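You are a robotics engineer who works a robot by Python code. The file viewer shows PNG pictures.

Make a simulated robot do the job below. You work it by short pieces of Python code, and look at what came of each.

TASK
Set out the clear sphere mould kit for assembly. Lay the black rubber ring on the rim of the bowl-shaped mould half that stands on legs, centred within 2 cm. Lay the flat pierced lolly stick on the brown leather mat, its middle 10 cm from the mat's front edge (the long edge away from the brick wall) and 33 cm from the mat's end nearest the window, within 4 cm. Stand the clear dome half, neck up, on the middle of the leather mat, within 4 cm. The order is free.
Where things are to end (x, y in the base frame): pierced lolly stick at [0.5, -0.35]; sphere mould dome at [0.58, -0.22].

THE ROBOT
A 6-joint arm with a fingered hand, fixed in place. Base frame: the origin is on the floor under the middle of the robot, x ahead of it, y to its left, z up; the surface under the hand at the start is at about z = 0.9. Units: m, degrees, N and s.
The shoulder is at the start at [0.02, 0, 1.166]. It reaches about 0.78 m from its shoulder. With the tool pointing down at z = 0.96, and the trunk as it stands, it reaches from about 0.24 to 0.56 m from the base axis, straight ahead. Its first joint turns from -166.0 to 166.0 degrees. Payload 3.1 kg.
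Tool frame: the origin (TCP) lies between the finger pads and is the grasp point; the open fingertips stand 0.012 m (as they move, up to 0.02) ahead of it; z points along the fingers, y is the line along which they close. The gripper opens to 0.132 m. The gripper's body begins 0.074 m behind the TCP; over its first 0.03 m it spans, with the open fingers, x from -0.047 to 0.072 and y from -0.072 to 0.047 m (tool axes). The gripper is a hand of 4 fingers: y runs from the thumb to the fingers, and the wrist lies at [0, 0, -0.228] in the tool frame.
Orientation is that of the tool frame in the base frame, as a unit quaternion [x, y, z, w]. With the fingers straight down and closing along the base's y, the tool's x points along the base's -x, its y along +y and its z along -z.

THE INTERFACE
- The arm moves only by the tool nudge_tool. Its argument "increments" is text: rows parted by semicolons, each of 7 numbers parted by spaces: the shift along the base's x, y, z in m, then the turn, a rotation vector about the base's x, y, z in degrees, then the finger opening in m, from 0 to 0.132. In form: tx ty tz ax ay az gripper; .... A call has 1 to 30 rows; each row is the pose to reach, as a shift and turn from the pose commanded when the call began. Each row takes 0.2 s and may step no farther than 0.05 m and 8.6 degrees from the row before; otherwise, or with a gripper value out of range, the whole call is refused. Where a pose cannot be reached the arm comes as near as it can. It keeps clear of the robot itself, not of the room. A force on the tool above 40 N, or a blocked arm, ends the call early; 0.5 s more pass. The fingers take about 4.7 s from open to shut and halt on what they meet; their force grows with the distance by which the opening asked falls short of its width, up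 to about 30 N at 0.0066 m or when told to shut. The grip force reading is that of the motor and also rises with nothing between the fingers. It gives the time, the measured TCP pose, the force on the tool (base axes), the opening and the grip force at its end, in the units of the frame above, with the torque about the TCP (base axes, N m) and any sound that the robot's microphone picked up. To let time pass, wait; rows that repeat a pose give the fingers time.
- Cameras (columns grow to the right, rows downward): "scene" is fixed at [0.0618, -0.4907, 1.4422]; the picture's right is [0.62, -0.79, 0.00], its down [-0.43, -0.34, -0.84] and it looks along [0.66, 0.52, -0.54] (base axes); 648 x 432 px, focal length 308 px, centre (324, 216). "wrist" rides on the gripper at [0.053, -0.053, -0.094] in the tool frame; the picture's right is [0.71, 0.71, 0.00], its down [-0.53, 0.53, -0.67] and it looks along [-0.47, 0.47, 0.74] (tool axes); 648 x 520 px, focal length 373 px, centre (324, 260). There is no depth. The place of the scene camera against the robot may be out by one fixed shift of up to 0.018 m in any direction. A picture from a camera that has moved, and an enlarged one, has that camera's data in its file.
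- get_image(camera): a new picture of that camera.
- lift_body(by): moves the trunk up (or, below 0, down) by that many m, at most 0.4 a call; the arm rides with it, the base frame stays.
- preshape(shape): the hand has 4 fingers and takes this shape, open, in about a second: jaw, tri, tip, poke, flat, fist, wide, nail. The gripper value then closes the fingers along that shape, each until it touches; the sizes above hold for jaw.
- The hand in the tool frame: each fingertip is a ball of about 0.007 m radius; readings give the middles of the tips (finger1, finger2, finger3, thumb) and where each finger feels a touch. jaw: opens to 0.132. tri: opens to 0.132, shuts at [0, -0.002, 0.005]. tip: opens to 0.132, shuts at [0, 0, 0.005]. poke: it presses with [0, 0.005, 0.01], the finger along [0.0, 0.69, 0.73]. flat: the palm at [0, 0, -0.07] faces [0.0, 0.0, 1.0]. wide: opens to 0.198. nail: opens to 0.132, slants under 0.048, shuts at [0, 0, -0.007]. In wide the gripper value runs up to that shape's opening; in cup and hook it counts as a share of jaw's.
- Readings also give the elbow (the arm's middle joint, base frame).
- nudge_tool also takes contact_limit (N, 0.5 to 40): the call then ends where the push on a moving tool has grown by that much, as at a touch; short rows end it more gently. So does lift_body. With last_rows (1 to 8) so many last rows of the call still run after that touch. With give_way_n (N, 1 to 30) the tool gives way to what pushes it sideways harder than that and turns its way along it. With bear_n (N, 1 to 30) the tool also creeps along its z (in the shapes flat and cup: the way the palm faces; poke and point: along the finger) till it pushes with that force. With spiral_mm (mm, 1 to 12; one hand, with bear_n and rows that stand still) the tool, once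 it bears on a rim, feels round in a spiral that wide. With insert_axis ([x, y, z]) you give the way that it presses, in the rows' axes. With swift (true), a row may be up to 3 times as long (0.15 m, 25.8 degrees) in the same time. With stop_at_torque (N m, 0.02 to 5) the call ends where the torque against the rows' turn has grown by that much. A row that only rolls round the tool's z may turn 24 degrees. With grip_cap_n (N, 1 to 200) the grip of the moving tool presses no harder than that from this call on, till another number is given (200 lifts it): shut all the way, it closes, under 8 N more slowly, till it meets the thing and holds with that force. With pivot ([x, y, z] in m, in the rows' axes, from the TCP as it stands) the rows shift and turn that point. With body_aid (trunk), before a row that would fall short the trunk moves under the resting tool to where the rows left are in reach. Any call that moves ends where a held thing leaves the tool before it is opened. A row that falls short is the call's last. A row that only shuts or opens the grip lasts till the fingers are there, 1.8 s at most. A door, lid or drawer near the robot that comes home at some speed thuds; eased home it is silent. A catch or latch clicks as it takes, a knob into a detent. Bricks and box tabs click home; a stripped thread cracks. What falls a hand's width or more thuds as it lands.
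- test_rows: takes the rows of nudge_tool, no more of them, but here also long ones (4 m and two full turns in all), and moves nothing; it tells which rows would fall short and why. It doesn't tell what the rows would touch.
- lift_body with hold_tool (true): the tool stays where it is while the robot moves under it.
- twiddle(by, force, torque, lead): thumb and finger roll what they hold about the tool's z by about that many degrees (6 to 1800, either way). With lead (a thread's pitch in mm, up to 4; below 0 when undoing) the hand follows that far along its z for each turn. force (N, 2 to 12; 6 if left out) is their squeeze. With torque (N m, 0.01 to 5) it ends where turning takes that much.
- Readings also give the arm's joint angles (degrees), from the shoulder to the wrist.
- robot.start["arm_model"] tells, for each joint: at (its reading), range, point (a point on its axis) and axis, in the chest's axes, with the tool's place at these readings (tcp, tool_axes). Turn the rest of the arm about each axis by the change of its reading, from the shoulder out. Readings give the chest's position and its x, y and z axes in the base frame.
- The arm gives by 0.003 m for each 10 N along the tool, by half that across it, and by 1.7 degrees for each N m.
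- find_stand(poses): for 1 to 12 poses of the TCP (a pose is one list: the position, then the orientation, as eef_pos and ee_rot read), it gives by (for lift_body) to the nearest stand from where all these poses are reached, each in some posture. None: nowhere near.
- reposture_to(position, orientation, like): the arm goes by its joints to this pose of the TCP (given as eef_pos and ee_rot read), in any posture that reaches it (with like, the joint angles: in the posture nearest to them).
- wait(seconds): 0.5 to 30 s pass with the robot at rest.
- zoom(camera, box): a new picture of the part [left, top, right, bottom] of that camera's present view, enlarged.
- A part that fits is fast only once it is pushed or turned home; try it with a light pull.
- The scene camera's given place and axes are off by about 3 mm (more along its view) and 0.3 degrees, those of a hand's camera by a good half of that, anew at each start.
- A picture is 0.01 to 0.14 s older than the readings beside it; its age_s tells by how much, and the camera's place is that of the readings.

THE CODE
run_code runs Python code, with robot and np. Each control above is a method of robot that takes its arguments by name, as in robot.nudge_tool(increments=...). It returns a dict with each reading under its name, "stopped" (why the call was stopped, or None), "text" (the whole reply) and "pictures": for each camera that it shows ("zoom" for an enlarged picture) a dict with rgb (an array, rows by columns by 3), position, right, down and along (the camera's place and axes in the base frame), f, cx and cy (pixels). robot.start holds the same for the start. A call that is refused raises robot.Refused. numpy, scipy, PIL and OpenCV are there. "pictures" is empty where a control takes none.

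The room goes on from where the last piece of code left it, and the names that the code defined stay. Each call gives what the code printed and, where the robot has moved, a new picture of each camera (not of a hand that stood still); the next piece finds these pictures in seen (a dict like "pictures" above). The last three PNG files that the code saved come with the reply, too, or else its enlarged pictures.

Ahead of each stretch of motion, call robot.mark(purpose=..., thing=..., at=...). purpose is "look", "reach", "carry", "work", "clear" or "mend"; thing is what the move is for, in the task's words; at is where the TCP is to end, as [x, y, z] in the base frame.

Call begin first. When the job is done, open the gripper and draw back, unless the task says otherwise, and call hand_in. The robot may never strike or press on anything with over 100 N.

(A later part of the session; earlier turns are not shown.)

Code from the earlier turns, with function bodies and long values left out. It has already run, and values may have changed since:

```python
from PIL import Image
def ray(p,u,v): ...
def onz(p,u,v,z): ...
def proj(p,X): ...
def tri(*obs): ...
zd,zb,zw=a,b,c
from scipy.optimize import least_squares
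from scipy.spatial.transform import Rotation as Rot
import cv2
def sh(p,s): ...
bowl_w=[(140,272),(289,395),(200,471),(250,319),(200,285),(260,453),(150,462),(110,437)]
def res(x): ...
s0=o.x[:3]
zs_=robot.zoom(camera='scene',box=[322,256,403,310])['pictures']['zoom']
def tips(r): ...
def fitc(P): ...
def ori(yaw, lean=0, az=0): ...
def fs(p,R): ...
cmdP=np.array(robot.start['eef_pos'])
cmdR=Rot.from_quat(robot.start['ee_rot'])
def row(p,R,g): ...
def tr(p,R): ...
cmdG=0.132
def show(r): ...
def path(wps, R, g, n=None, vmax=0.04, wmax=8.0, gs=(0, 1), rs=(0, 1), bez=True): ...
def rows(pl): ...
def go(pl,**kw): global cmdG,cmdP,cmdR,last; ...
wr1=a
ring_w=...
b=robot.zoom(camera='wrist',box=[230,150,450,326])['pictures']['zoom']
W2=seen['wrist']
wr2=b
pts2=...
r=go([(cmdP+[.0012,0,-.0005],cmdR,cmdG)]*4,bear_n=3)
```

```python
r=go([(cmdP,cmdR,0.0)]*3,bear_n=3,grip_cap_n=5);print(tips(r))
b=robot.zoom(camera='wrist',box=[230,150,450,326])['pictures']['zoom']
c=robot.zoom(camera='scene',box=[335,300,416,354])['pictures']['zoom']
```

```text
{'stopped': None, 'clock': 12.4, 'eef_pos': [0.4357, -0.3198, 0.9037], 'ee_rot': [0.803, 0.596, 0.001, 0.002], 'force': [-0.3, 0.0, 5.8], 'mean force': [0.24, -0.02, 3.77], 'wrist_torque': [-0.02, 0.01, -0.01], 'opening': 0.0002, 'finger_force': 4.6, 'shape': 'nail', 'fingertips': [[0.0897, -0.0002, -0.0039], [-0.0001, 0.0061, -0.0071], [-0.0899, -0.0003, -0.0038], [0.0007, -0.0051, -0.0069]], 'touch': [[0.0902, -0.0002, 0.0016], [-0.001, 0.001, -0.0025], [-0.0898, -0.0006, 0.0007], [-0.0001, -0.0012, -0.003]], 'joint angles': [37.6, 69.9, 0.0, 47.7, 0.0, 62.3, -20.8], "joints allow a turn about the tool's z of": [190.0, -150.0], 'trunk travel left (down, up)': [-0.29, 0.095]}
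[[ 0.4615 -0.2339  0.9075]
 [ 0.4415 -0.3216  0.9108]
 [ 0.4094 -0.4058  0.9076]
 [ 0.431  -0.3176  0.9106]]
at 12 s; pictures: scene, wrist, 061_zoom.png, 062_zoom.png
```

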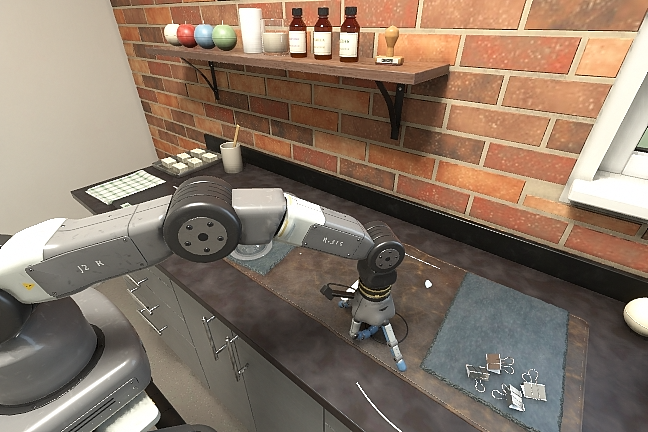

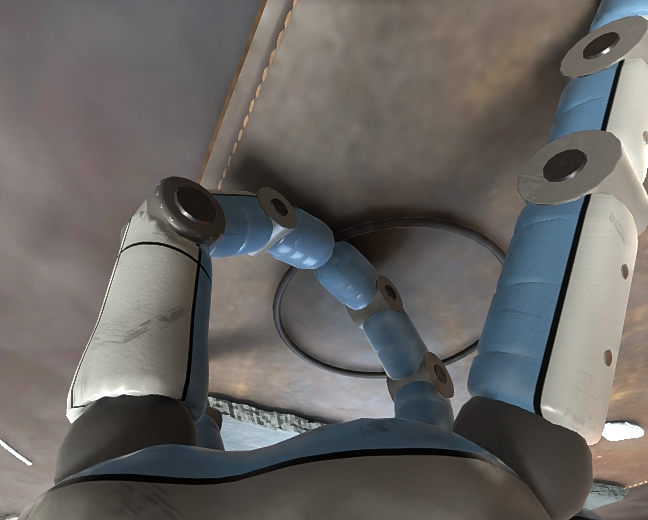

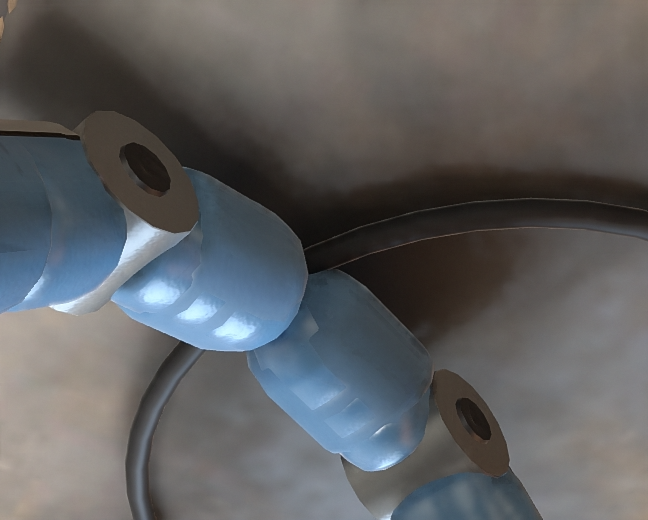

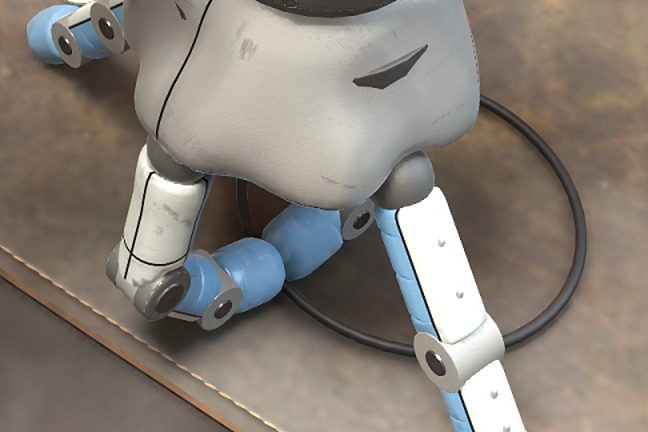

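```python
robot.mark(purpose='carry',thing='black rubber ring',at=[.597,.129,.972])
r=go([(cmdP+[0,0,.008*i],cmdR,0.0) for i in range(1,6)]);print(tips(r))
b=robot.zoom(camera='wrist',box=[250,180,520,396])['pictures']['zoom']
c=robot.zoom(camera='scene',box=[330,285,426,349])['pictures']['zoom']
```

```text
{'stopped': None, 'clock': 13.8, 'eef_pos': [0.4364, -0.3204, 0.9425], 'ee_rot': [0.803, 0.596, 0.0, 0.001], 'force': [-0.5, -0.2, -0.2], 'wrist_torque': [0.03, 0.01, -0.04], 'opening': 0.0002, 'finger_force': 5.0, 'shape': 'nail', 'fingertips': [[0.0859, -0.0003, -0.0003], [-0.0001, 0.0061, -0.0071], [-0.0871, -0.0004, -0.001], [0.0007, -0.0051, -0.0069]], 'touch': [None, [-0.0012, 0.001, -0.0031], None, [0.0009, -0.0013, -0.0028]], 'joint angles': [37.6, 65.3, 0.0, 48.6, 0.0, 66.0, -20.8], "joints allow a turn about the tool's z of": [190.0, -150.0], 'trunk travel left (down, up)': [-0.29, 0.095]}
[[ 0.461  -0.2381  0.9427]
 [ 0.4422 -0.3223  0.9496]
 [ 0.4108 -0.4037  0.9436]
 [ 0.4317 -0.3182  0.9494]]
at 14 s; pictures: scene, wrist, 065_zoom.png, 066_zoom.png
```

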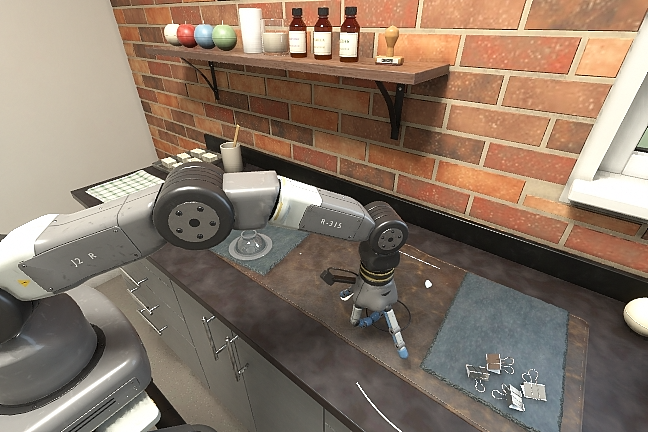

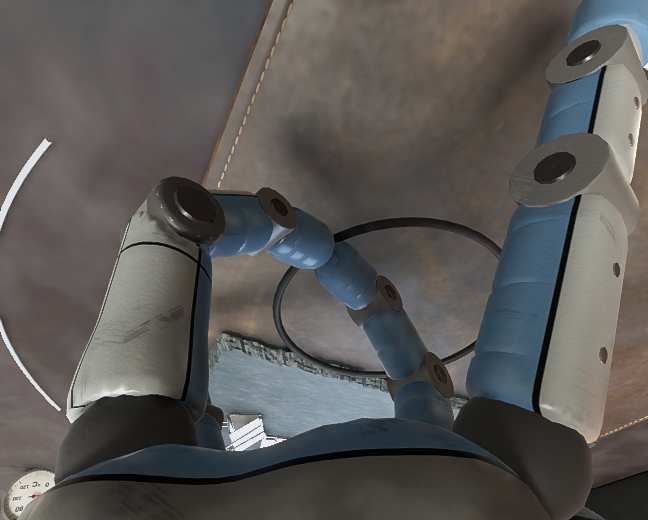

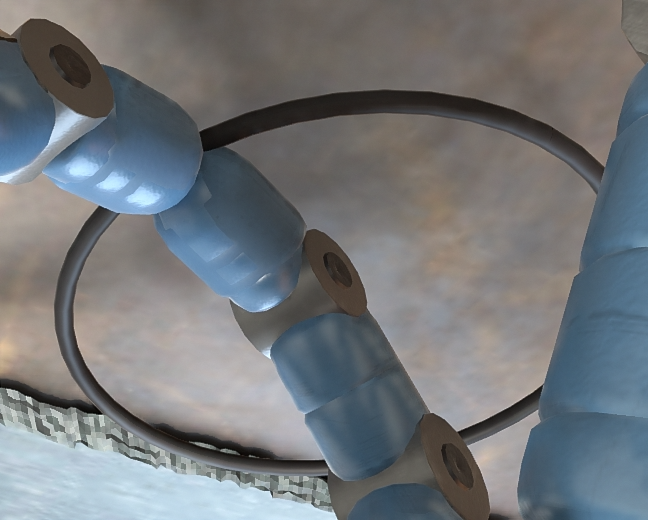

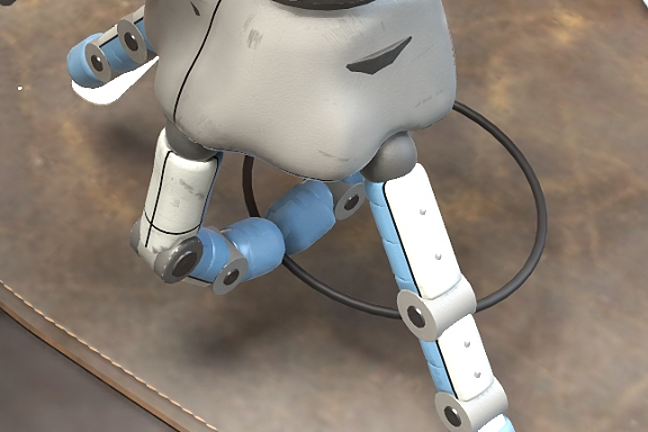

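```python
def fit3(obs,c0,n0,R=None):
    # circle in 3D from rays
    rs=[ray(*o) for o in obs]
    def f(x):
        n=Rot.from_rotvec([x[3],x[4],0]).apply(n0);c=x[:3]
        return [np.linalg.norm(o+d*((c-o)@n)/(d@n)-c)-(R if R else x[5]) for o,d in rs]
    o=least_squares(f,[*c0,0,0]+([] if R else [.05]))
    return o.x[:3],Rot.from_rotvec([o.x[3],o.x[4],0]).apply(n0),(R if R else o.x[5]),np.abs(o.fun).max()
pw=[(205,140),(300,109),(400,101),(500,117),(560,147),(595,177),(105,213),(72,265),(64,320),(85,380),(130,422),(200,455),(300,468),(475,433),(535,400)]
cc,nn,_,e=fit3([(b,*q) for q in pw],[.478,-.332,.946],[0,0,1.],.044)
Rm=Rot.from_quat(last['ee_rot']);Pm=np.array(last['eef_pos'])
ring_c=Rm.inv().apply(cc-Pm);ring_n=Rm.inv().apply(nn)
print(cc,nn,e,ring_c,ring_n)
bowl=np.array([.6396,.1381,.9659])
for l in (10,11,12,13):
  for h in (0.008,0.04):
    Rg=ori(-78,l,12)
    p=bowl-Rg.apply(ring_c);p[2]=bowl[2]+h
    print(l,p,Rg.apply(ring_n),tr(p,Rg)[:90])
```

```text
[ 0.4765 -0.3398  0.9419] [0.022  0.0072 0.9997] 0.00018411077292972838 [-0.007   0.044   0.0007] [ 0.0121  0.0206 -0.9997]
10 [0.5956 0.1359 0.9739] [-0.1525 -0.0201  0.9881] would fall short: row 1 (row 1: the arm is stretched; short by 0.005 m and 0.0 degrees; no
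10 [0.5956 0.1359 1.0059] [-0.1525 -0.0201  0.9881] would fall short: row 1 (row 1: the arm is stretched; short by 0.01 m and 1.0 degrees; no 
11 [0.5958 0.1359 0.9739] [-0.1694 -0.0236  0.9853] every row is in reach
fingertips at the last pose, as now bent (base frame): [[0.579, 0.21
11 [0.5958 0.1359 1.0059] [-0.1694 -0.0236  0.9853] every row is in reach
fingertips at the last pose, as now bent (base frame): [[0.579, 0.21
12 [0.5959 0.136  0.9739] [-0.1862 -0.0272  0.9821] every row is in reach
fingertips at the last pose, as now bent (base frame): [[0.579, 0.21
12 [0.5959 0.136  1.0059] [-0.1862 -0.0272  0.9821] every row is in reach
fingertips at the last pose, as now bent (base frame): [[0.579, 0.21
13 [0.5961 0.136  0.9739] [-0.2029 -0.0308  0.9787] every row is in reach
fingertips at the last pose, as now bent (base frame): [[0.579, 0.21
13 [0.5961 0.136  1.0059] [-0.2029 -0.0308  0.9787] every row is in reach
fingertips at the last pose, as now bent (base frame): [[0.579, 0.21
at 14 s; pictures: scene, wrist
```

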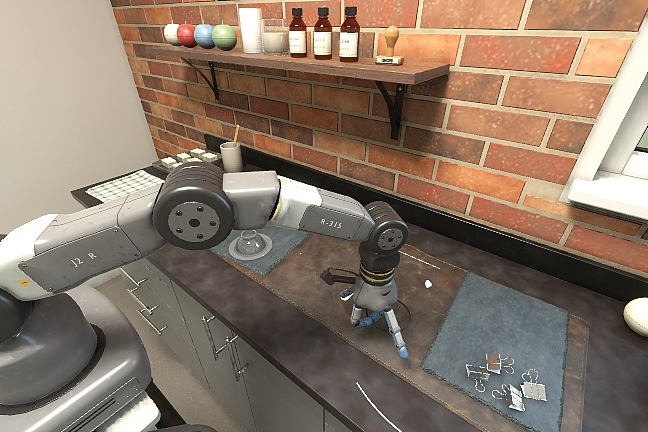

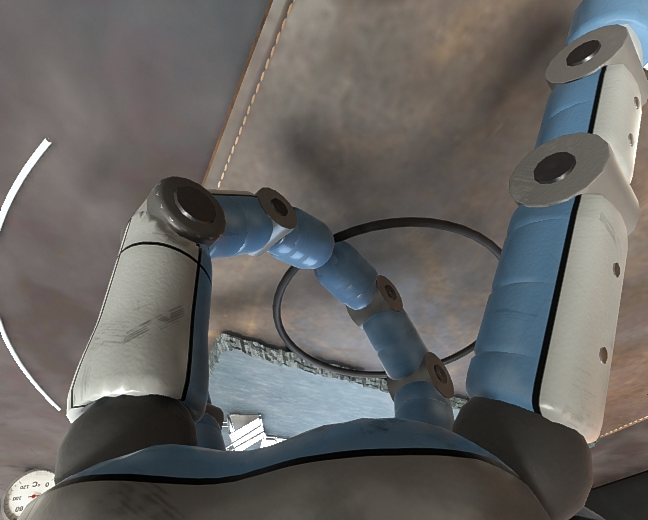

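```python
Rg=ori(-78,12,12)
pl=path([[.47,-.29,1.03],[.59,-.08,1.04],[.596,.136,.998]],Rg,0.0,vmax=0.036)
print(len(pl));t=robot.test_rows(increments=rows(pl))['text'];print(t)
if t.startswith('every'):
    r=go(pl);print(tips(r))
    b=robot.zoom(camera='wrist',box=[230,110,560,375])['pictures']['zoom']
    c=robot.zoom(camera='scene',box=[235,165,325,225])['pictures']['zoom']
```

```text
22
every row is in reach
fingertips at the last pose, as now bent (base frame): [[0.579, 0.219, 0.996], [0.601, 0.136, 1.004], [0.615, 0.05, 0.997], [0.591, 0.134, 1.001]]
{'stopped': None, 'clock': 19.2, 'eef_pos': [0.5973, 0.1356, 0.9941], 'ee_rot': [0.627, 0.772, 0.082, 0.067], 'force': [0.4, -0.6, 0.3], 'wrist_torque': [0.04, 0.02, -0.01], 'opening': 0.0002, 'finger_force': 5.2, 'shape': 'nail', 'fingertips': [[0.0859, -0.0003, -0.0003], [-0.0001, 0.0061, -0.0071], [-0.0871, -0.0004, -0.001], [0.0007, -0.0051, -0.0069]], 'touch': [None, [-0.0003, 0.0007, -0.0025], None, [-0.0001, -0.0009, -0.0029]], 'joint angles': [-13.2, 70.5, 0.0, 27.8, -0.2, 69.4, 1.4], "joints allow a turn about the tool's z of": [170.0, -170.0], 'trunk travel left (down, up)': [-0.29, 0.095]}
[[0.5793 0.2196 0.9943]
 [0.6017 0.1364 1.0023]
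 [0.6146 0.0502 0.995 ]
 [0.5909 0.135  0.9998]]
at 19 s; pictures: scene, wrist, 079_zoom.png, 080_zoom.png
```

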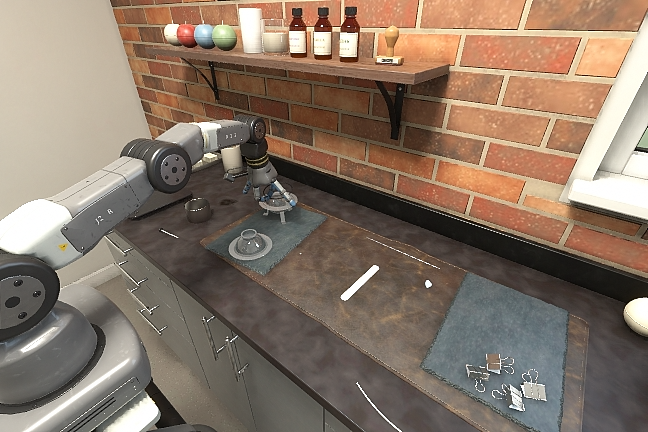

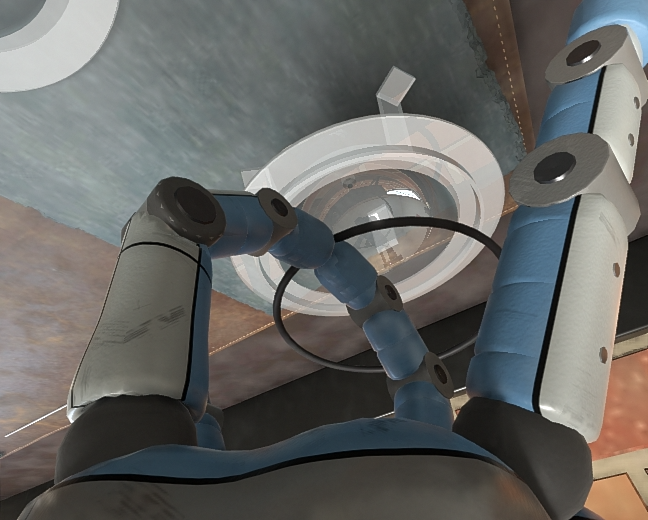

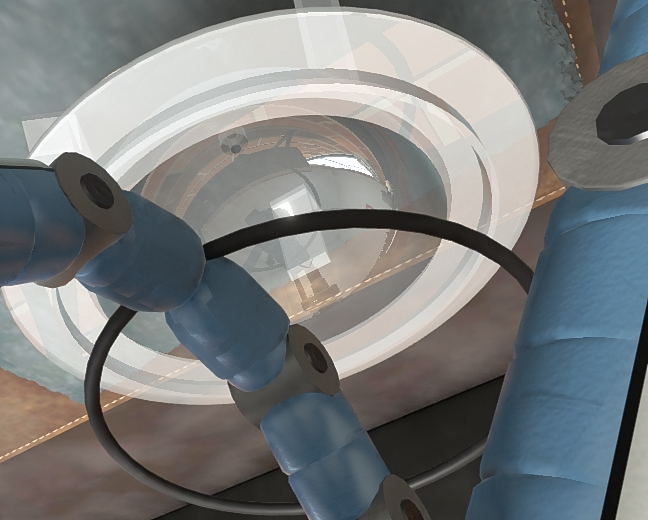

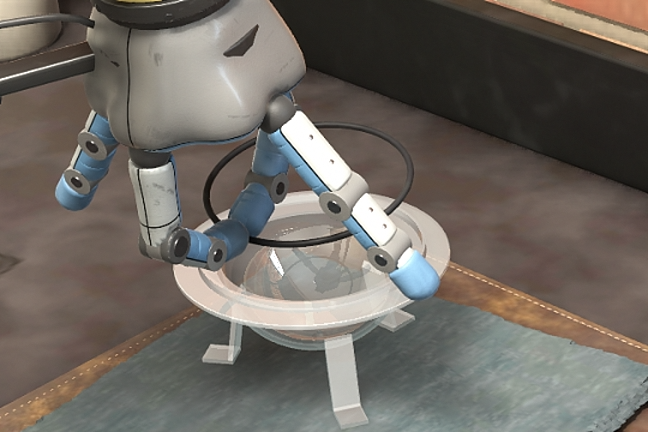

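```python
W3=seen['wrist'];wb=b;sb=c
bowl_w3=[(340,7),(200,33),(100,86),(50,131),(450,33),(515,85),(540,160),(525,228),(460,307),(400,347),(340,377),(200,405),(70,376),(20,330)]
for z in (.958,.961,.963,.966,.969):
    print(z,fitc([onz(zw,*q,z) for q in bowl_w]),fitc([onz(wb,*q,z) for q in bowl_w3]))
inner=[(300,115),(200,138),(400,135),(448,200),(420,275),(330,336),(140,182)]
print('inner',fitc([onz(wb,*q,.965) for q in inner]))
pw=[(210,251),(280,227),(360,219),(440,228),(500,253),(528,280),(125,313),(97,355),(92,400),(115,455),(170,490),(240,508),(295,510),(420,480),(480,450)]
cc,nn,_,e=fit3([(wb,*q) for q in pw],[.64,.138,1.0],[0,0,1.],.044);print('ring',cc,nn,e)
Rm=Rot.from_quat(last['ee_rot']);Pm=np.array(last['eef_pos'])
print(Rm.inv().apply(cc-Pm),Rm.inv().apply(nn))
def circ(c,R,n=(0,0,1.)):
    n=np.array(n);u=np.cross([0,1,0],n);u/=np.linalg.norm(u);v=np.cross(n,u)
    t=np.linspace(0,2*np.pi,90)[:,None];return np.array(c)+R*(np.cos(t)*u+np.sin(t)*v)
def overlay(p,sets,fn,k=2):
    im=cv2.resize(np.ascontiguousarray(p['rgb']),None,fx=k,fy=k,interpolation=cv2.INTER_CUBIC)
    cols=[(255,0,0),(0,255,0),(0,0,255),(255,255,0),(255,0,255)]
    for X,col in zip(sets,cols):
        for u,v in proj(p,X): cv2.circle(im,(int(u*k),int(v*k)),1,col,-1)
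    Image.fromarray(im).save(fn)
overlay(sh(sb,s0),[circ(cc,.044,nn),circ(bowl,.06),circ(bowl+[0,0,.006],.049),tips(last)],'o1.png')
overlay(wb,[circ(cc,.044,nn),circ(bowl,.06),circ(bowl+[0,0,.006],.049),circ(bowl,.044)],'o2.png')
```

```text
0.958 (array([0.6459, 0.1387]), np.float64(0.06202798025299351), np.float64(0.0012533438833829125)) (array([0.6495, 0.134 ]), np.float64(0.06616479377878284), np.float64(0.0014481991940040462))
0.961 (array([0.6435, 0.1385]), np.float64(0.061505272554231924), np.float64(0.0012427819967254922)) (array([0.6461, 0.135 ]), np.float64(0.06447547989507163), np.float64(0.0014112238954364226))
0.963 (array([0.642 , 0.1383]), np.float64(0.0611568007550608), np.float64(0.0012357407389515448)) (array([0.6438, 0.1357]), np.float64(0.0633492706392626), np.float64(0.0013865736963895592))
0.966 (array([0.6396, 0.138 ]), np.float64(0.06063409305629536), np.float64(0.0012251788522964005)) (array([0.6403, 0.1367]), np.float64(0.06165995675554937), np.float64(0.0013495983978199094))
0.969 (array([0.6373, 0.1378]), np.float64(0.060111385357538814), np.float64(0.0012146169656348862)) (array([0.6369, 0.1377]), np.float64(0.05997064287183093), np.float64(0.001312623099245111))
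inner (array([0.6413, 0.138 ]), np.float64(0.04030807795288824), np.float64(0.0006152849819485301))
ring [0.6388 0.1386 1.0043] [-0.1442 -0.0263  0.9892] 0.0005743075335324713
[-0.0056  0.0425 -0.0012] [ 0.0032  0.0651 -0.9979]
at 19 s; pictures: o1.png, o2.png
```

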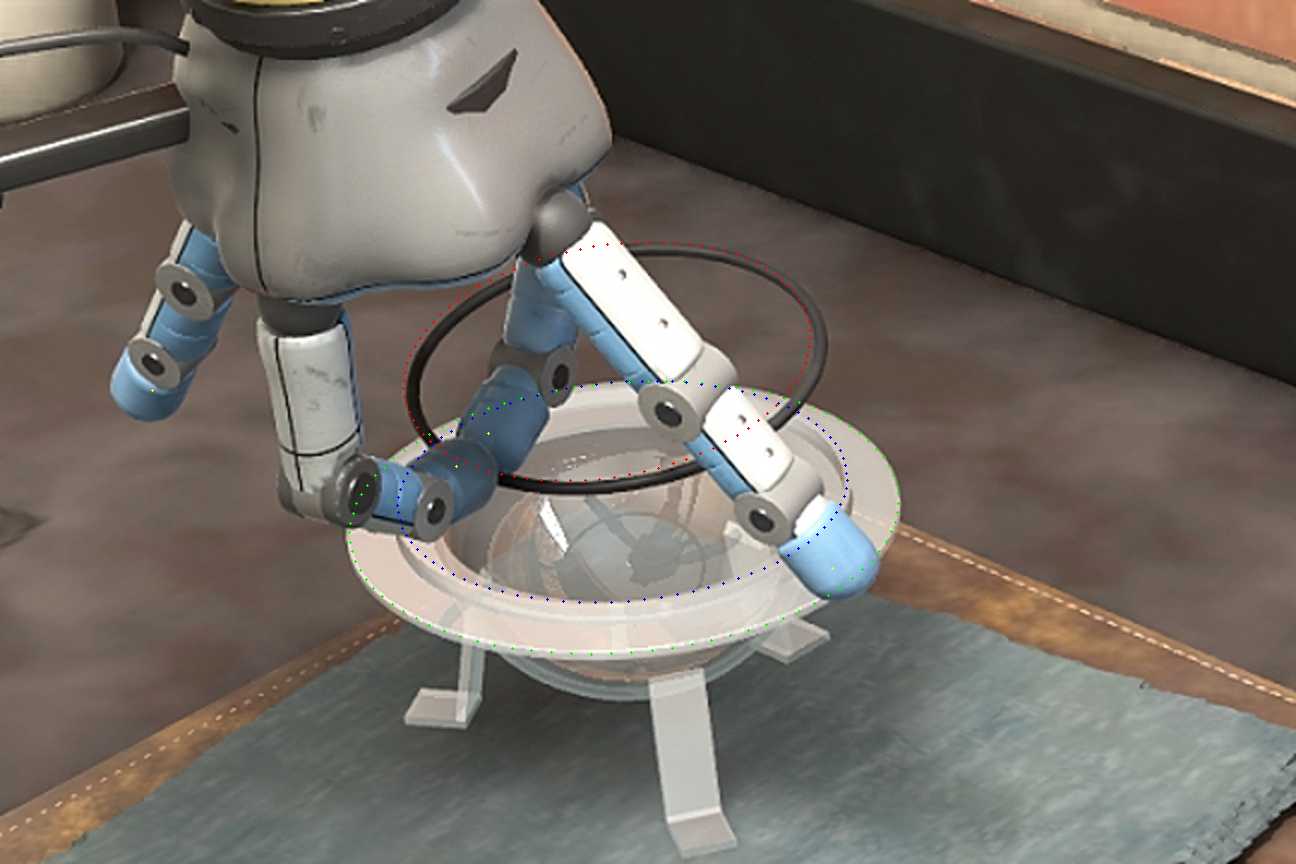

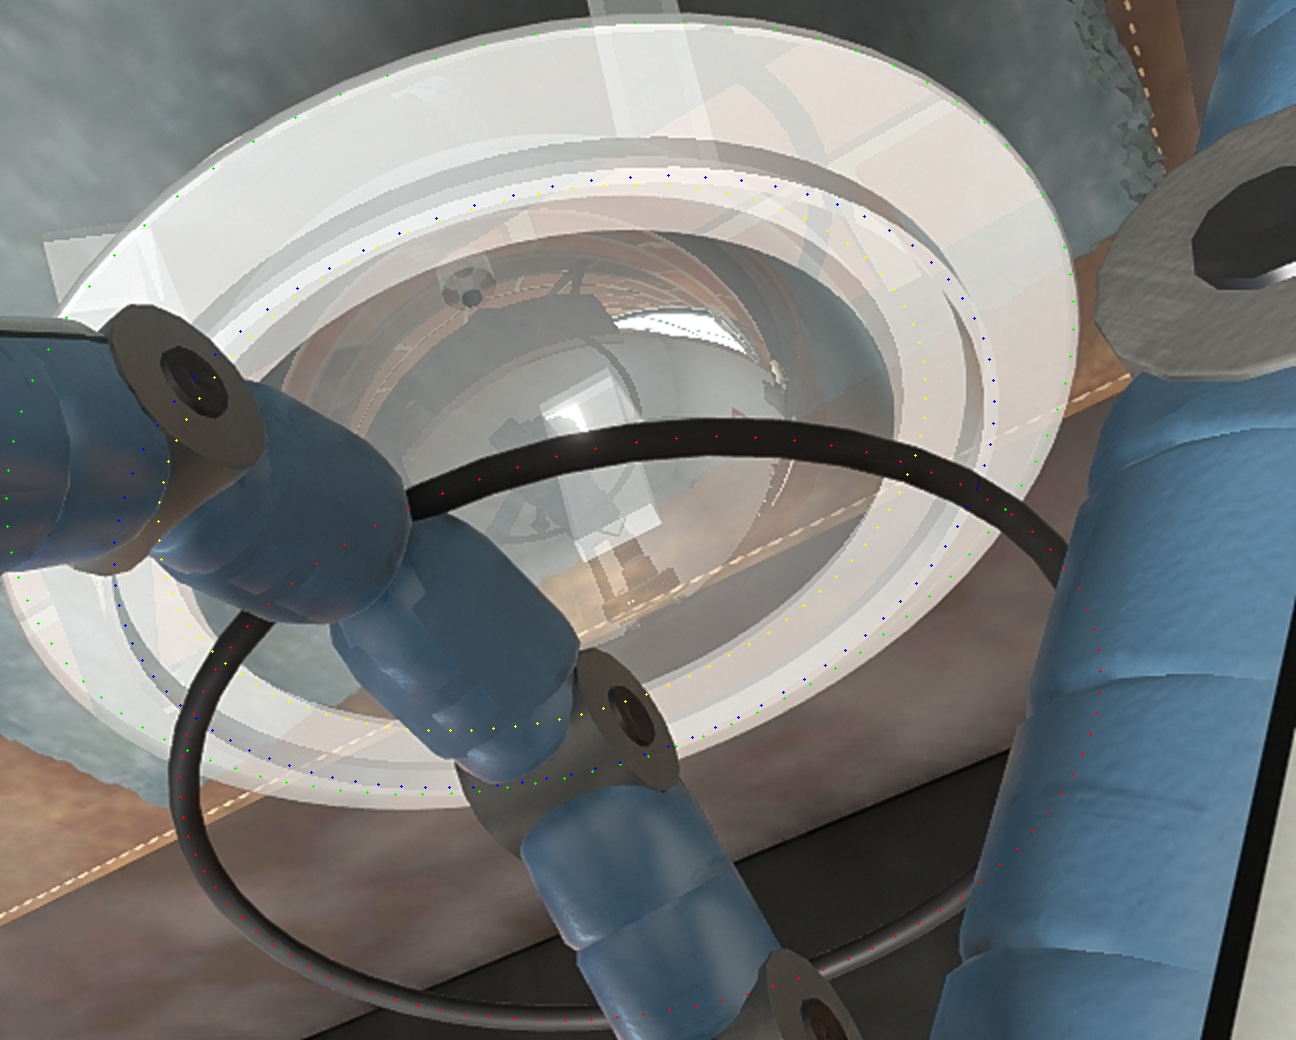

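```python
for z in (.966,.967,.968):
    c_,R_,_=fitc([onz(wb,*q,z) for q in inner]);print(z,c_,R_)
    rad=lambda q,zz:round(float(np.linalg.norm(onz(wb,*q,zz)[:2]-c_)),4)
    print(' flange',rad((330,13),z),rad((540,160),z),rad((200,405),z),' lip base',rad((330,68.5),z))
    print(' lip top',[(h,rad((330,84),z+h),rad((330,98),z+h),rad((499,195),z+h),rad((200,395),z+h)) for h in (.003,.004,.005,.006)])
```

```text
0.966 [0.6402 0.1383] 0.039943298966887926
 flange 0.06 0.0604 0.0638  lip base 0.0494
 lip top [(0.003, 0.0482, 0.0453, 0.0503, 0.0539), (0.004, 0.0489, 0.046, 0.0499, 0.0524), (0.005, 0.0496, 0.0467, 0.0495, 0.0509), (0.006, 0.0502, 0.0474, 0.0491, 0.0495)]
0.967 [0.639  0.1386] 0.03957851998088649
 flange 0.0595 0.0598 0.0633  lip base 0.0489
 lip top [(0.003, 0.0478, 0.0449, 0.0499, 0.0534), (0.004, 0.0484, 0.0456, 0.0494, 0.0519), (0.005, 0.0491, 0.0463, 0.049, 0.0504), (0.006, 0.0498, 0.047, 0.0487, 0.0489)]
0.968 [0.6379 0.1389] 0.03921374099488784
 flange 0.0589 0.0593 0.0627  lip base 0.0485
 lip top [(0.003, 0.0473, 0.0445, 0.0494, 0.0529), (0.004, 0.048, 0.0452, 0.049, 0.0514), (0.005, 0.0487, 0.0459, 0.0486, 0.0499), (0.006, 0.0494, 0.0466, 0.0482, 0.0484)]
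at 19 s; pictures: none, as the robot has not moved
```

```python
pl=path([cmdP+[0,0,-.019]],cmdR,0.0,n=4)
r=go(pl,contact_limit=2);print(tips(r))
wb2=robot.zoom(camera='wrist',box=[230,140,560,405])['pictures']['zoom']
sb2=robot.zoom(camera='scene',box=[245,180,317,228])['pictures']['zoom']
```

```text
{'stopped': None, 'clock': 20.5, 'eef_pos': [0.5965, 0.1356, 0.9759], 'ee_rot': [0.627, 0.772, 0.083, 0.067], 'force': [0.4, -0.1, 0.3], 'wrist_torque': [0.0, 0.01, -0.01], 'opening': 0.0002, 'finger_force': 5.0, 'shape': 'nail', 'fingertips': [[0.0859, -0.0003, -0.0003], [-0.0001, 0.0061, -0.0071], [-0.0871, -0.0004, -0.001], [0.0007, -0.0051, -0.0069]], 'touch': [None, [-0.0005, 0.0006, -0.0016], None, [-0.0002, -0.0012, -0.0034]], 'joint angles': [-13.2, 71.1, 0.0, 30.6, -0.2, 66.0, 1.4], "joints allow a turn about the tool's z of": [170.0, -170.0], 'trunk travel left (down, up)': [-0.29, 0.095]}
[[0.5785 0.2196 0.9762]
 [0.6009 0.1364 0.9841]
 [0.6138 0.0502 0.9767]
 [0.59   0.135  0.9816]]
at 21 s; pictures: scene, wrist, 083_zoom.png, 084_zoom.png
```

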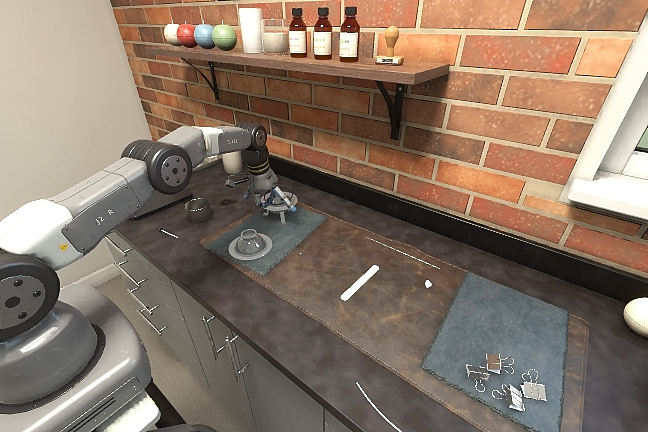

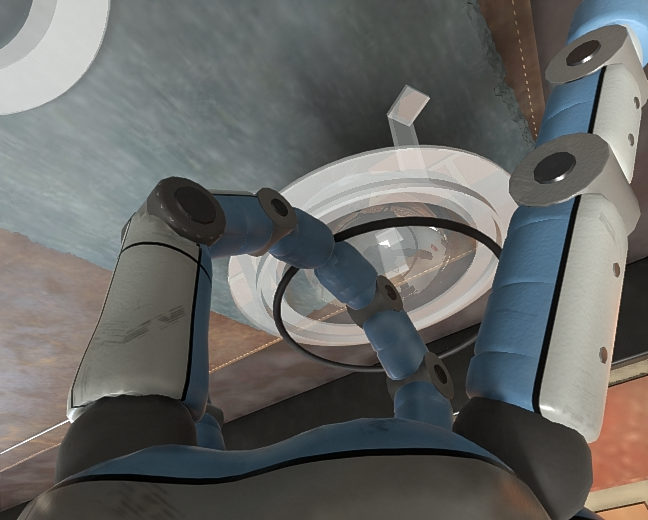

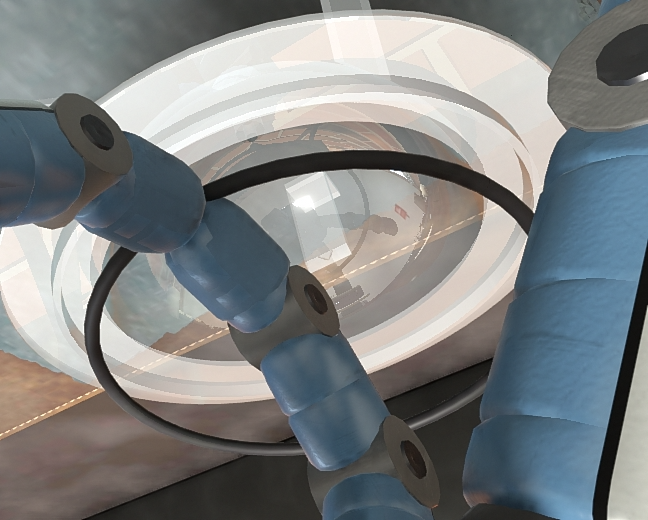

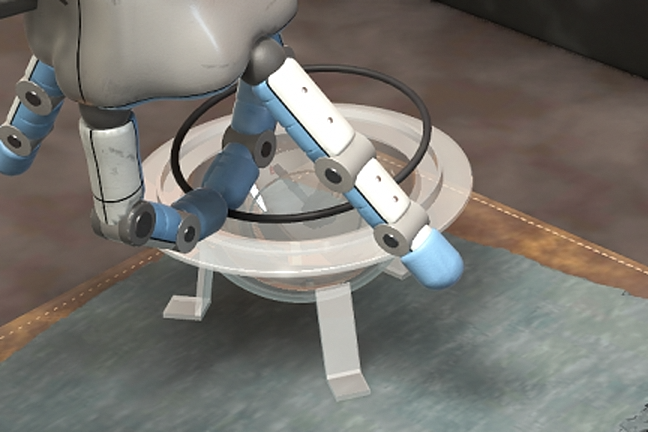

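```python
inner2=[(340,122),(250,136),(200,157),(430,138),(470,168),(484,210),(460,267),(400,317),(350,340),(210,361),(130,339),(103,300)]
print('bowl',fitc([onz(wb2,*q,.966) for q in inner2]))
# ring centre line from dark pixels
def ringpts(p,guess,w=16):
    g=p['rgb'].astype(float).mean(2);out=[]
    from scipy.ndimage import map_coordinates
    for (u,v),(du,dv) in guess:
        n=np.array([du,dv],float);n/=np.linalg.norm(n);t=np.arange(-w,w+.1,.25)
        I=map_coordinates(g,[v+t*n[1],u+t*n[0]],order=1);m=I<125
        if m.any() and not m[0] and not m[-1]:
            tt=(t[m].min()+t[m].max())/2;out.append((u+tt*n[0],v+tt*n[1]))
    return out
gp=[((215,189),(.3,1)),((280,167),(.2,1)),((360,159),(0,1)),((440,168),(-.3,1)),((500,194),(-.6,1)),((118,262),(1,.7)),((97,298),(1,.3)),((93,340),(1,0))]
pp=ringpts(wb2,gp)+[(115,395),(170,430),(240,448),(295,450),(425,418),(480,390)]
print(np.round(pp,1).tolist())
cc,nn,_,e=fit3([(wb2,*q) for q in pp],[.64,.138,.985],[0,0,1.],.044);print('ring',cc,nn,e)
ps=[(175,160),(200,110),(330,68),(400,86),(427,125),(408,168),(340,210),(280,217),(235,214),(185,187)]
print(fit3([(wb2,*q) for q in pp]+[(sh(sb2,s0),*q) for q in ps],[.64,.138,.985],[0,0,1.],.044))
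```

```text
bowl (array([0.6395, 0.1378]), np.float64(0.04056493375690315), np.float64(0.0008632293004328731))
[[280.2, 168.0], [360.0, 159.2], [499.5, 194.9], [117.7, 261.8], [98.0, 298.3], [91.8, 340.0], [115.0, 395.0], [170.0, 430.0], [240.0, 448.0], [295.0, 450.0], [425.0, 418.0], [480.0, 390.0]]
ring [0.6388 0.1388 0.9844] [-0.1423 -0.0286  0.9894] 0.0005284102452302528
(array([0.6407, 0.1378, 0.9832]), array([-0.1514, -0.0262,  0.9881]), 0.044, np.float64(0.0011002476659036295))
at 21 s; pictures: none, as the robot has not moved
```

```python
robot.mark(purpose='clear',thing='black rubber ring',at=[.59,.132,1.01])
p0=cmdP.copy()
pl=[(p0,cmdR,.013)]*2+[(p0+d,cmdR,.013) for d in ([0,0,.005],[-.002,0,.015],[-.004,-.002,.027],[-.006,-.004,.035])]
r=go(pl)
wb3=robot.zoom(camera='wrist',box=[210,60,540,325])['pictures']['zoom']
sb3=robot.zoom(camera='scene',box=[245,180,317,228])['pictures']['zoom']
```

```text
{'stopped': None, 'clock': 22.8, 'eef_pos': [0.5926, 0.1304, 1.0118], 'ee_rot': [0.627, 0.772, 0.083, 0.067], 'force': [-0.1, 0.4, 0.1], 'wrist_torque': [-0.01, 0.0, -0.01], 'opening': 0.0127, 'finger_force': 0.1, 'shape': 'nail', 'fingertips': [[0.0916, -0.0001, -0.0064], [-0.0002, 0.0133, -0.0064], [-0.0905, 0.0, -0.0047], [0.0, -0.0134, -0.0072]], 'joint angles': [-12.9, 65.6, 0.0, 34.2, -0.1, 67.9, 1.0], "joints allow a turn about the tool's z of": [170.0, -170.0], 'trunk travel left (down, up)': [-0.29, 0.095]}
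at 23 s; pictures: scene, wrist, 087_zoom.png, 088_zoom.png
```

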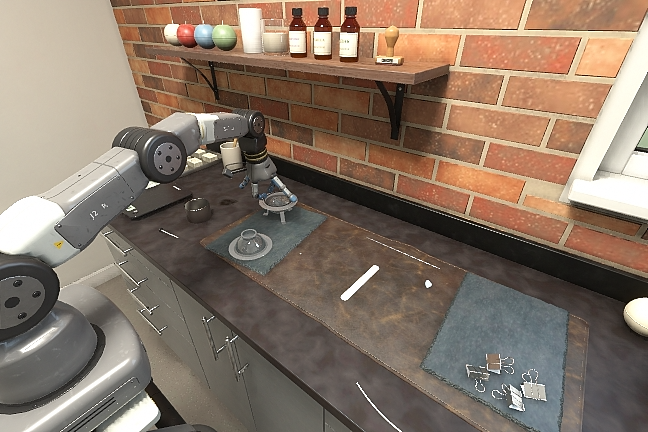

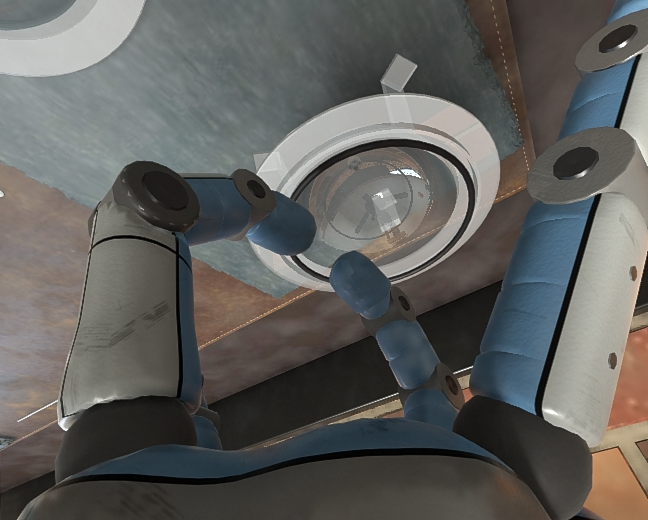

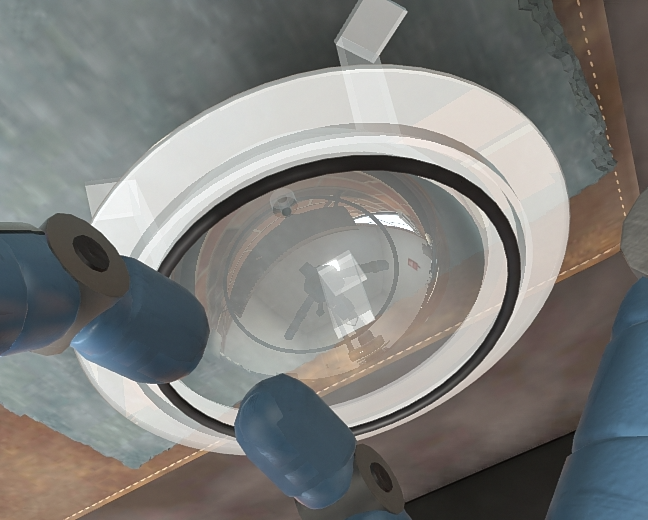

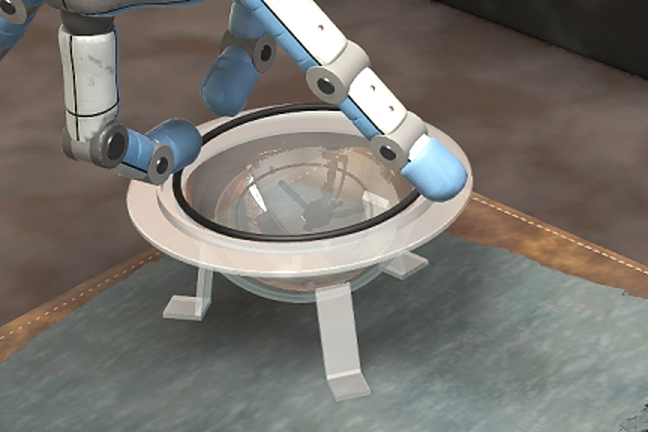

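```python
pr=[(165,268),(200,228),(270,181),(360,162),(440,175),(495,212),(514,265),(495,335),(440,393),(370,428),(225,429),(175,398)]
ps=[(176,180),(210,133),(300,106),(200,218),(280,237),(350,229),(410,198)]
print('ring',fit3([(wb3,*q) for q in pr]+[(sh(sb3,s0),*q) for q in ps],[.64,.138,.97],[0,0,1.],.044))
cmdP=np.array(last['eef_pos'])
robot.mark(purpose='reach',thing='pierced lolly stick',at=[.505,-.2255,.902])
pl=path([[.555,0.0,1.04],[.505,-.2255,1.01],[.505,-.2255,.935]],ori(-15.5),0.029,vmax=0.038,gs=(0,.5))
print(len(pl));t=robot.test_rows(increments=rows(pl))['text'];print(t)
if t.startswith('every'):
    r=go(pl);print(tips(r))
    ws1=robot.zoom(camera='wrist',box=[120,120,450,385])['pictures']['zoom']
    ss1=robot.zoom(camera='scene',box=[295,245,409,321])['pictures']['zoom']
```

```text
ring (array([0.6413, 0.1387, 0.9712]), array([-0.0552, -0.0094,  0.9984]), 0.044, np.float64(0.0009042172265882262))
18
every row is in reach
fingertips at the last pose, as now bent (base frame): [[0.415, -0.2, 0.941], [0.507, -0.212, 0.942], [0.591, -0.249, 0.94], [0.5, -0.237, 0.942]]
{'stopped': None, 'clock': 27.5, 'eef_pos': [0.5027, -0.226, 0.9367], 'ee_rot': [0.136, 0.991, 0.002, 0.0], 'force': [-0.2, -0.5, 0.0], 'wrist_torque': [0.0, 0.0, 0.01], 'opening': 0.0285, 'finger_force': 0.0, 'shape': 'nail', 'fingertips': [[0.0916, -0.0001, -0.0064], [0.0, 0.0208, -0.0058], [-0.0905, 0.0003, -0.0039], [-0.0005, -0.0206, -0.0069]], 'joint angles': [25.2, 68.6, 0.0, 43.1, 0.3, 68.2, -99.7], "joints allow a turn about the tool's z of": [270.0, -70.0], 'trunk travel left (down, up)': [-0.29, 0.095]}
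[[ 0.4145 -0.2014  0.9431]
 [ 0.5083 -0.206   0.9426]
 [ 0.5899 -0.2501  0.9406]
 [ 0.4976 -0.246   0.9435]]
at 27 s; pictures: scene, wrist, 092_zoom.png, 093_zoom.png
```

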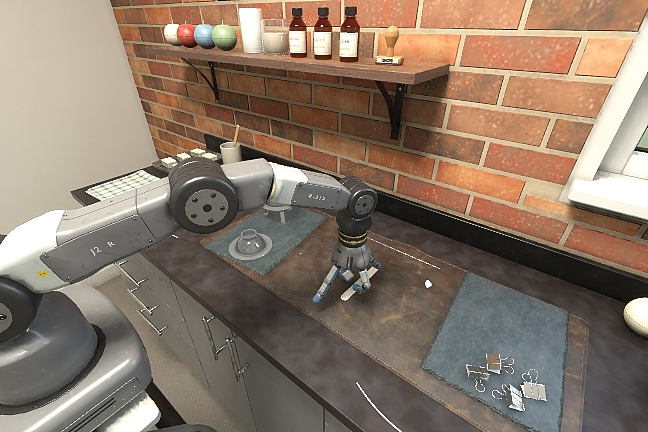

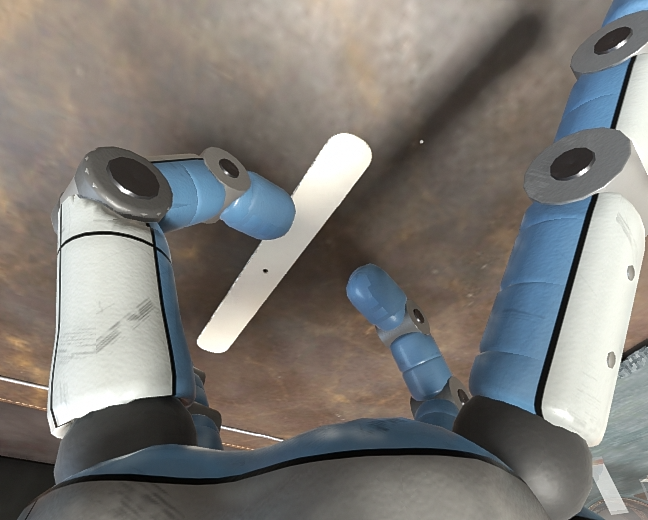

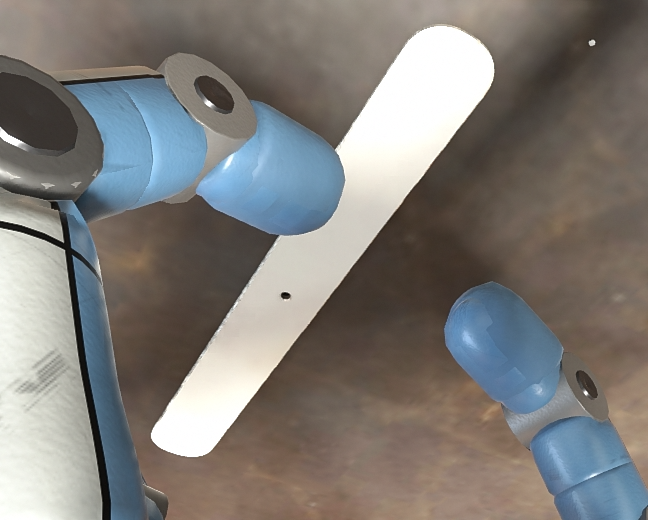

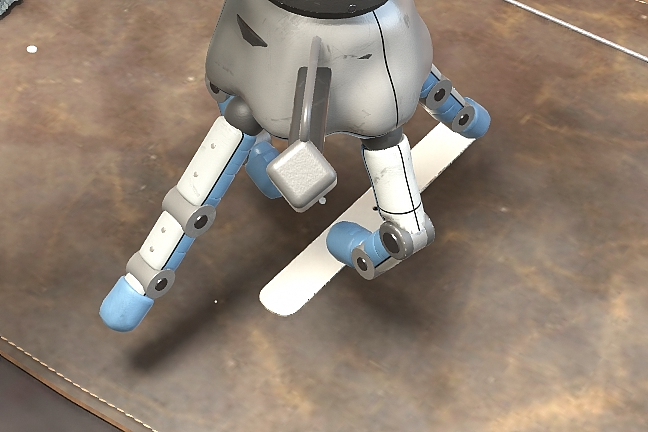

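```python
for z in (.903,.905):
    print(z,'hole',onz(ws1,286,296,z),'ends',onz(ws1,468,33,z),onz(ws1,175,454,z))
    print([onz(ws1,*q,z)[:2] for q in [(405,47),(340,145),(270,250),(155,428)]])
    print([onz(ws1,*q,z)[:2] for q in [(488,90),(420,181),(330,297),(215,447)]])
print(tri((ws1,286,296),(sh(zs_,s0),312,205)))
```

```text
0.903 hole [ 0.556  -0.2244  0.903 ] ends [ 0.4795 -0.222   0.903 ] [ 0.6327 -0.2272  0.903 ]
[array([ 0.4874, -0.2305]), array([ 0.5119, -0.2317]), array([ 0.5445, -0.2333]), array([ 0.6229, -0.2362])]
[array([ 0.4872, -0.2125]), array([ 0.5115, -0.2132]), array([ 0.5511, -0.215 ]), array([ 0.6235, -0.218 ])]
0.905 hole [ 0.5541 -0.2249  0.905 ] ends [ 0.4789 -0.2226  0.905 ] [ 0.6296 -0.2277  0.905 ]
[array([ 0.4866, -0.231 ]), array([ 0.5107, -0.2321]), array([ 0.5428, -0.2337]), array([ 0.62  , -0.2366])]
[array([ 0.4864, -0.2133]), array([ 0.5104, -0.214 ]), array([ 0.5493, -0.2157]), array([ 0.6205, -0.2186])]
(array([ 0.5774, -0.2179,  0.8791]), [np.float64(0.0007665547848198204), np.float64(0.0007665547848198511)])
at 27 s; pictures: none, as the robot has not moved
```

```python
cmdP=np.array(last['eef_pos'])
tgt=np.array([.5048,-.2224,.9045])
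r=go(path([tgt+[0,0,.016],tgt],cmdR,cmdG,n=4));print(tips(r))
e=np.array([.505,-.2228])-np.array(r['eef_pos'][:2]);print(e)
if abs(e[1])<.003:
    r=go([(cmdP+[0,0,-.0005],cmdR,cmdG)]*4,bear_n=3);print(tips(r))
ws2=robot.zoom(camera='wrist',box=[120,130,450,395])['pictures']['zoom']
```

```text
{'stopped': None, 'clock': 28.8, 'eef_pos': [0.5057, -0.2212, 0.9037], 'ee_rot': [0.136, 0.991, 0.002, 0.001], 'force': [-0.1, 0.0, 0.4], 'wrist_torque': [0.02, 0.03, 0.02], 'opening': 0.0289, 'finger_force': 0.1, 'shape': 'nail', 'fingertips': [[0.0916, -0.0001, -0.0064], [0.0, 0.0208, -0.0058], [-0.0939, -0.0001, -0.007], [-0.0005, -0.0206, -0.0069]], 'touch': [[0.0915, 0.0004, 0.0005], [0.0007, 0.0186, -0.0003], None, None], 'joint angles': [24.7, 72.8, 0.0, 41.9, 0.3, 65.2, -99.3], "joints allow a turn about the tool's z of": [270.0, -70.0], 'trunk travel left (down, up)': [-0.29, 0.095]}
[[ 0.4174 -0.1966  0.91  ]
 [ 0.5113 -0.2012  0.9096]
 [ 0.5961 -0.2466  0.9108]
 [ 0.5006 -0.2412  0.9105]]
[-0.0007 -0.0016]
{'stopped': None, 'clock': 30.1, 'eef_pos': [0.5054, -0.2209, 0.9033], 'ee_rot': [0.136, 0.991, 0.002, 0.001], 'force': [0.4, 0.3, 3.1], 'mean force': [0.5, -0.08, 2.43], 'wrist_torque': [-0.02, -0.01, 0.03], 'opening': 0.0289, 'finger_force': 0.0, 'shape': 'nail', 'fingertips': [[0.0942, 0.0004, -0.008], [-0.0002, 0.0212, -0.0072], [-0.0936, -0.0004, -0.007], [-0.0005, -0.0206, -0.0069]], 'touch': [None, [0.0001, 0.0184, 0.0004], None, [-0.0002, -0.0195, 0.0003]], 'joint angles': [24.7, 72.7, 0.0, 42.1, 0.3, 65.0, -99.2], "joints allow a turn about the tool's z of": [270.0, -70.0], 'trunk travel left (down, up)': [-0.29, 0.095]}
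[[ 0.4148 -0.1952  0.9112]
 [ 0.5113 -0.2006  0.9106]
 [ 0.5954 -0.2465  0.9104]
 [ 0.5003 -0.2409  0.9101]]
at 30 s; pictures: scene, wrist, 097_zoom.png
```

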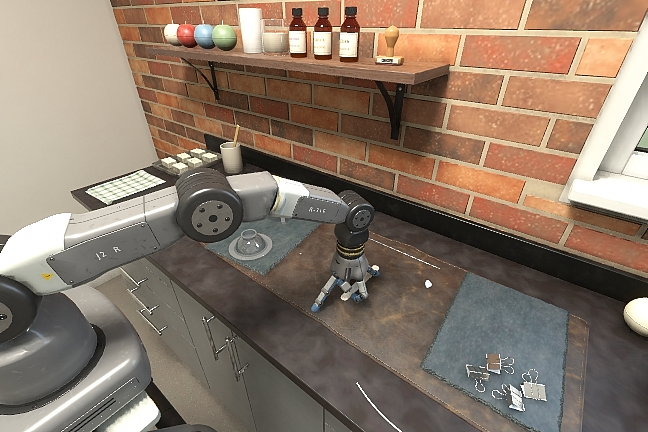

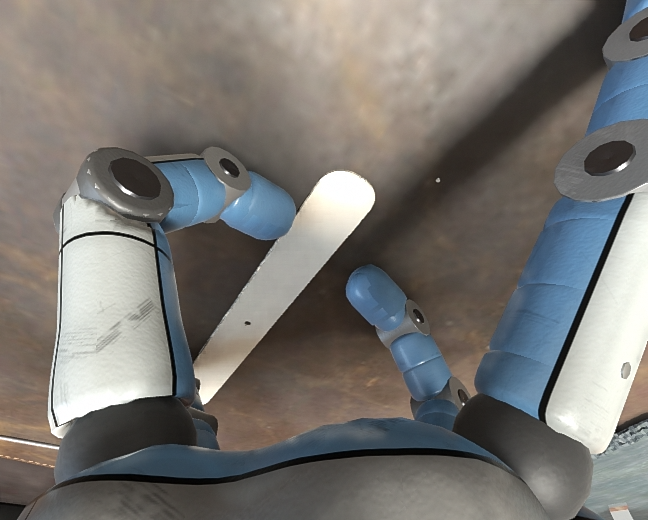

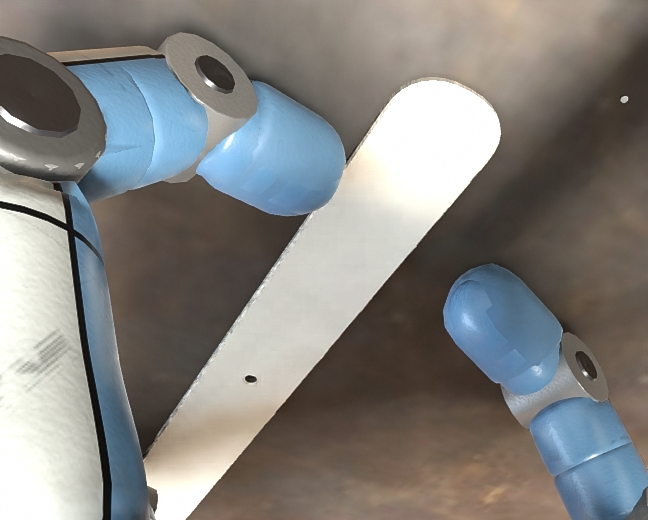

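```python
r=go([(cmdP,cmdR,0.0)]*2,bear_n=3,grip_cap_n=5);print(tips(r))
b=robot.zoom(camera='wrist',box=[120,130,450,395])['pictures']['zoom']
c=robot.zoom(camera='scene',box=[305,255,395,315])['pictures']['zoom']
```

```text
{'stopped': None, 'clock': 31.7, 'eef_pos': [0.5075, -0.2207, 0.9021], 'ee_rot': [0.136, 0.991, 0.002, 0.004], 'force': [0.0, -0.6, 5.0], 'mean force': [-0.17, 0.53, 3.45], 'wrist_torque': [-0.03, -0.14, -0.01], 'opening': 0.0146, 'finger_force': 5.0, 'shape': 'nail', 'fingertips': [[0.0922, -0.0003, -0.0063], [0.0002, 0.0125, -0.0064], [-0.0895, -0.0002, -0.0035], [0.0002, -0.0138, -0.0069]], 'touch': [[0.0916, 0.0, -0.0003], [-0.0032, 0.0093, -0.0011], [-0.0903, 0.0023, -0.0014], [0.0034, -0.0101, -0.0022]], 'joint angles': [24.7, 72.7, 0.0, 42.1, 0.4, 64.8, -99.3], "joints allow a turn about the tool's z of": [270.0, -70.0], 'trunk travel left (down, up)': [-0.29, 0.095]}
[[ 0.4186 -0.1962  0.9077]
 [ 0.5106 -0.2086  0.9086]
 [ 0.5936 -0.245   0.9063]
 [ 0.5035 -0.234   0.9089]]
at 32 s; pictures: scene, wrist, 100_zoom.png, 101_zoom.png
```

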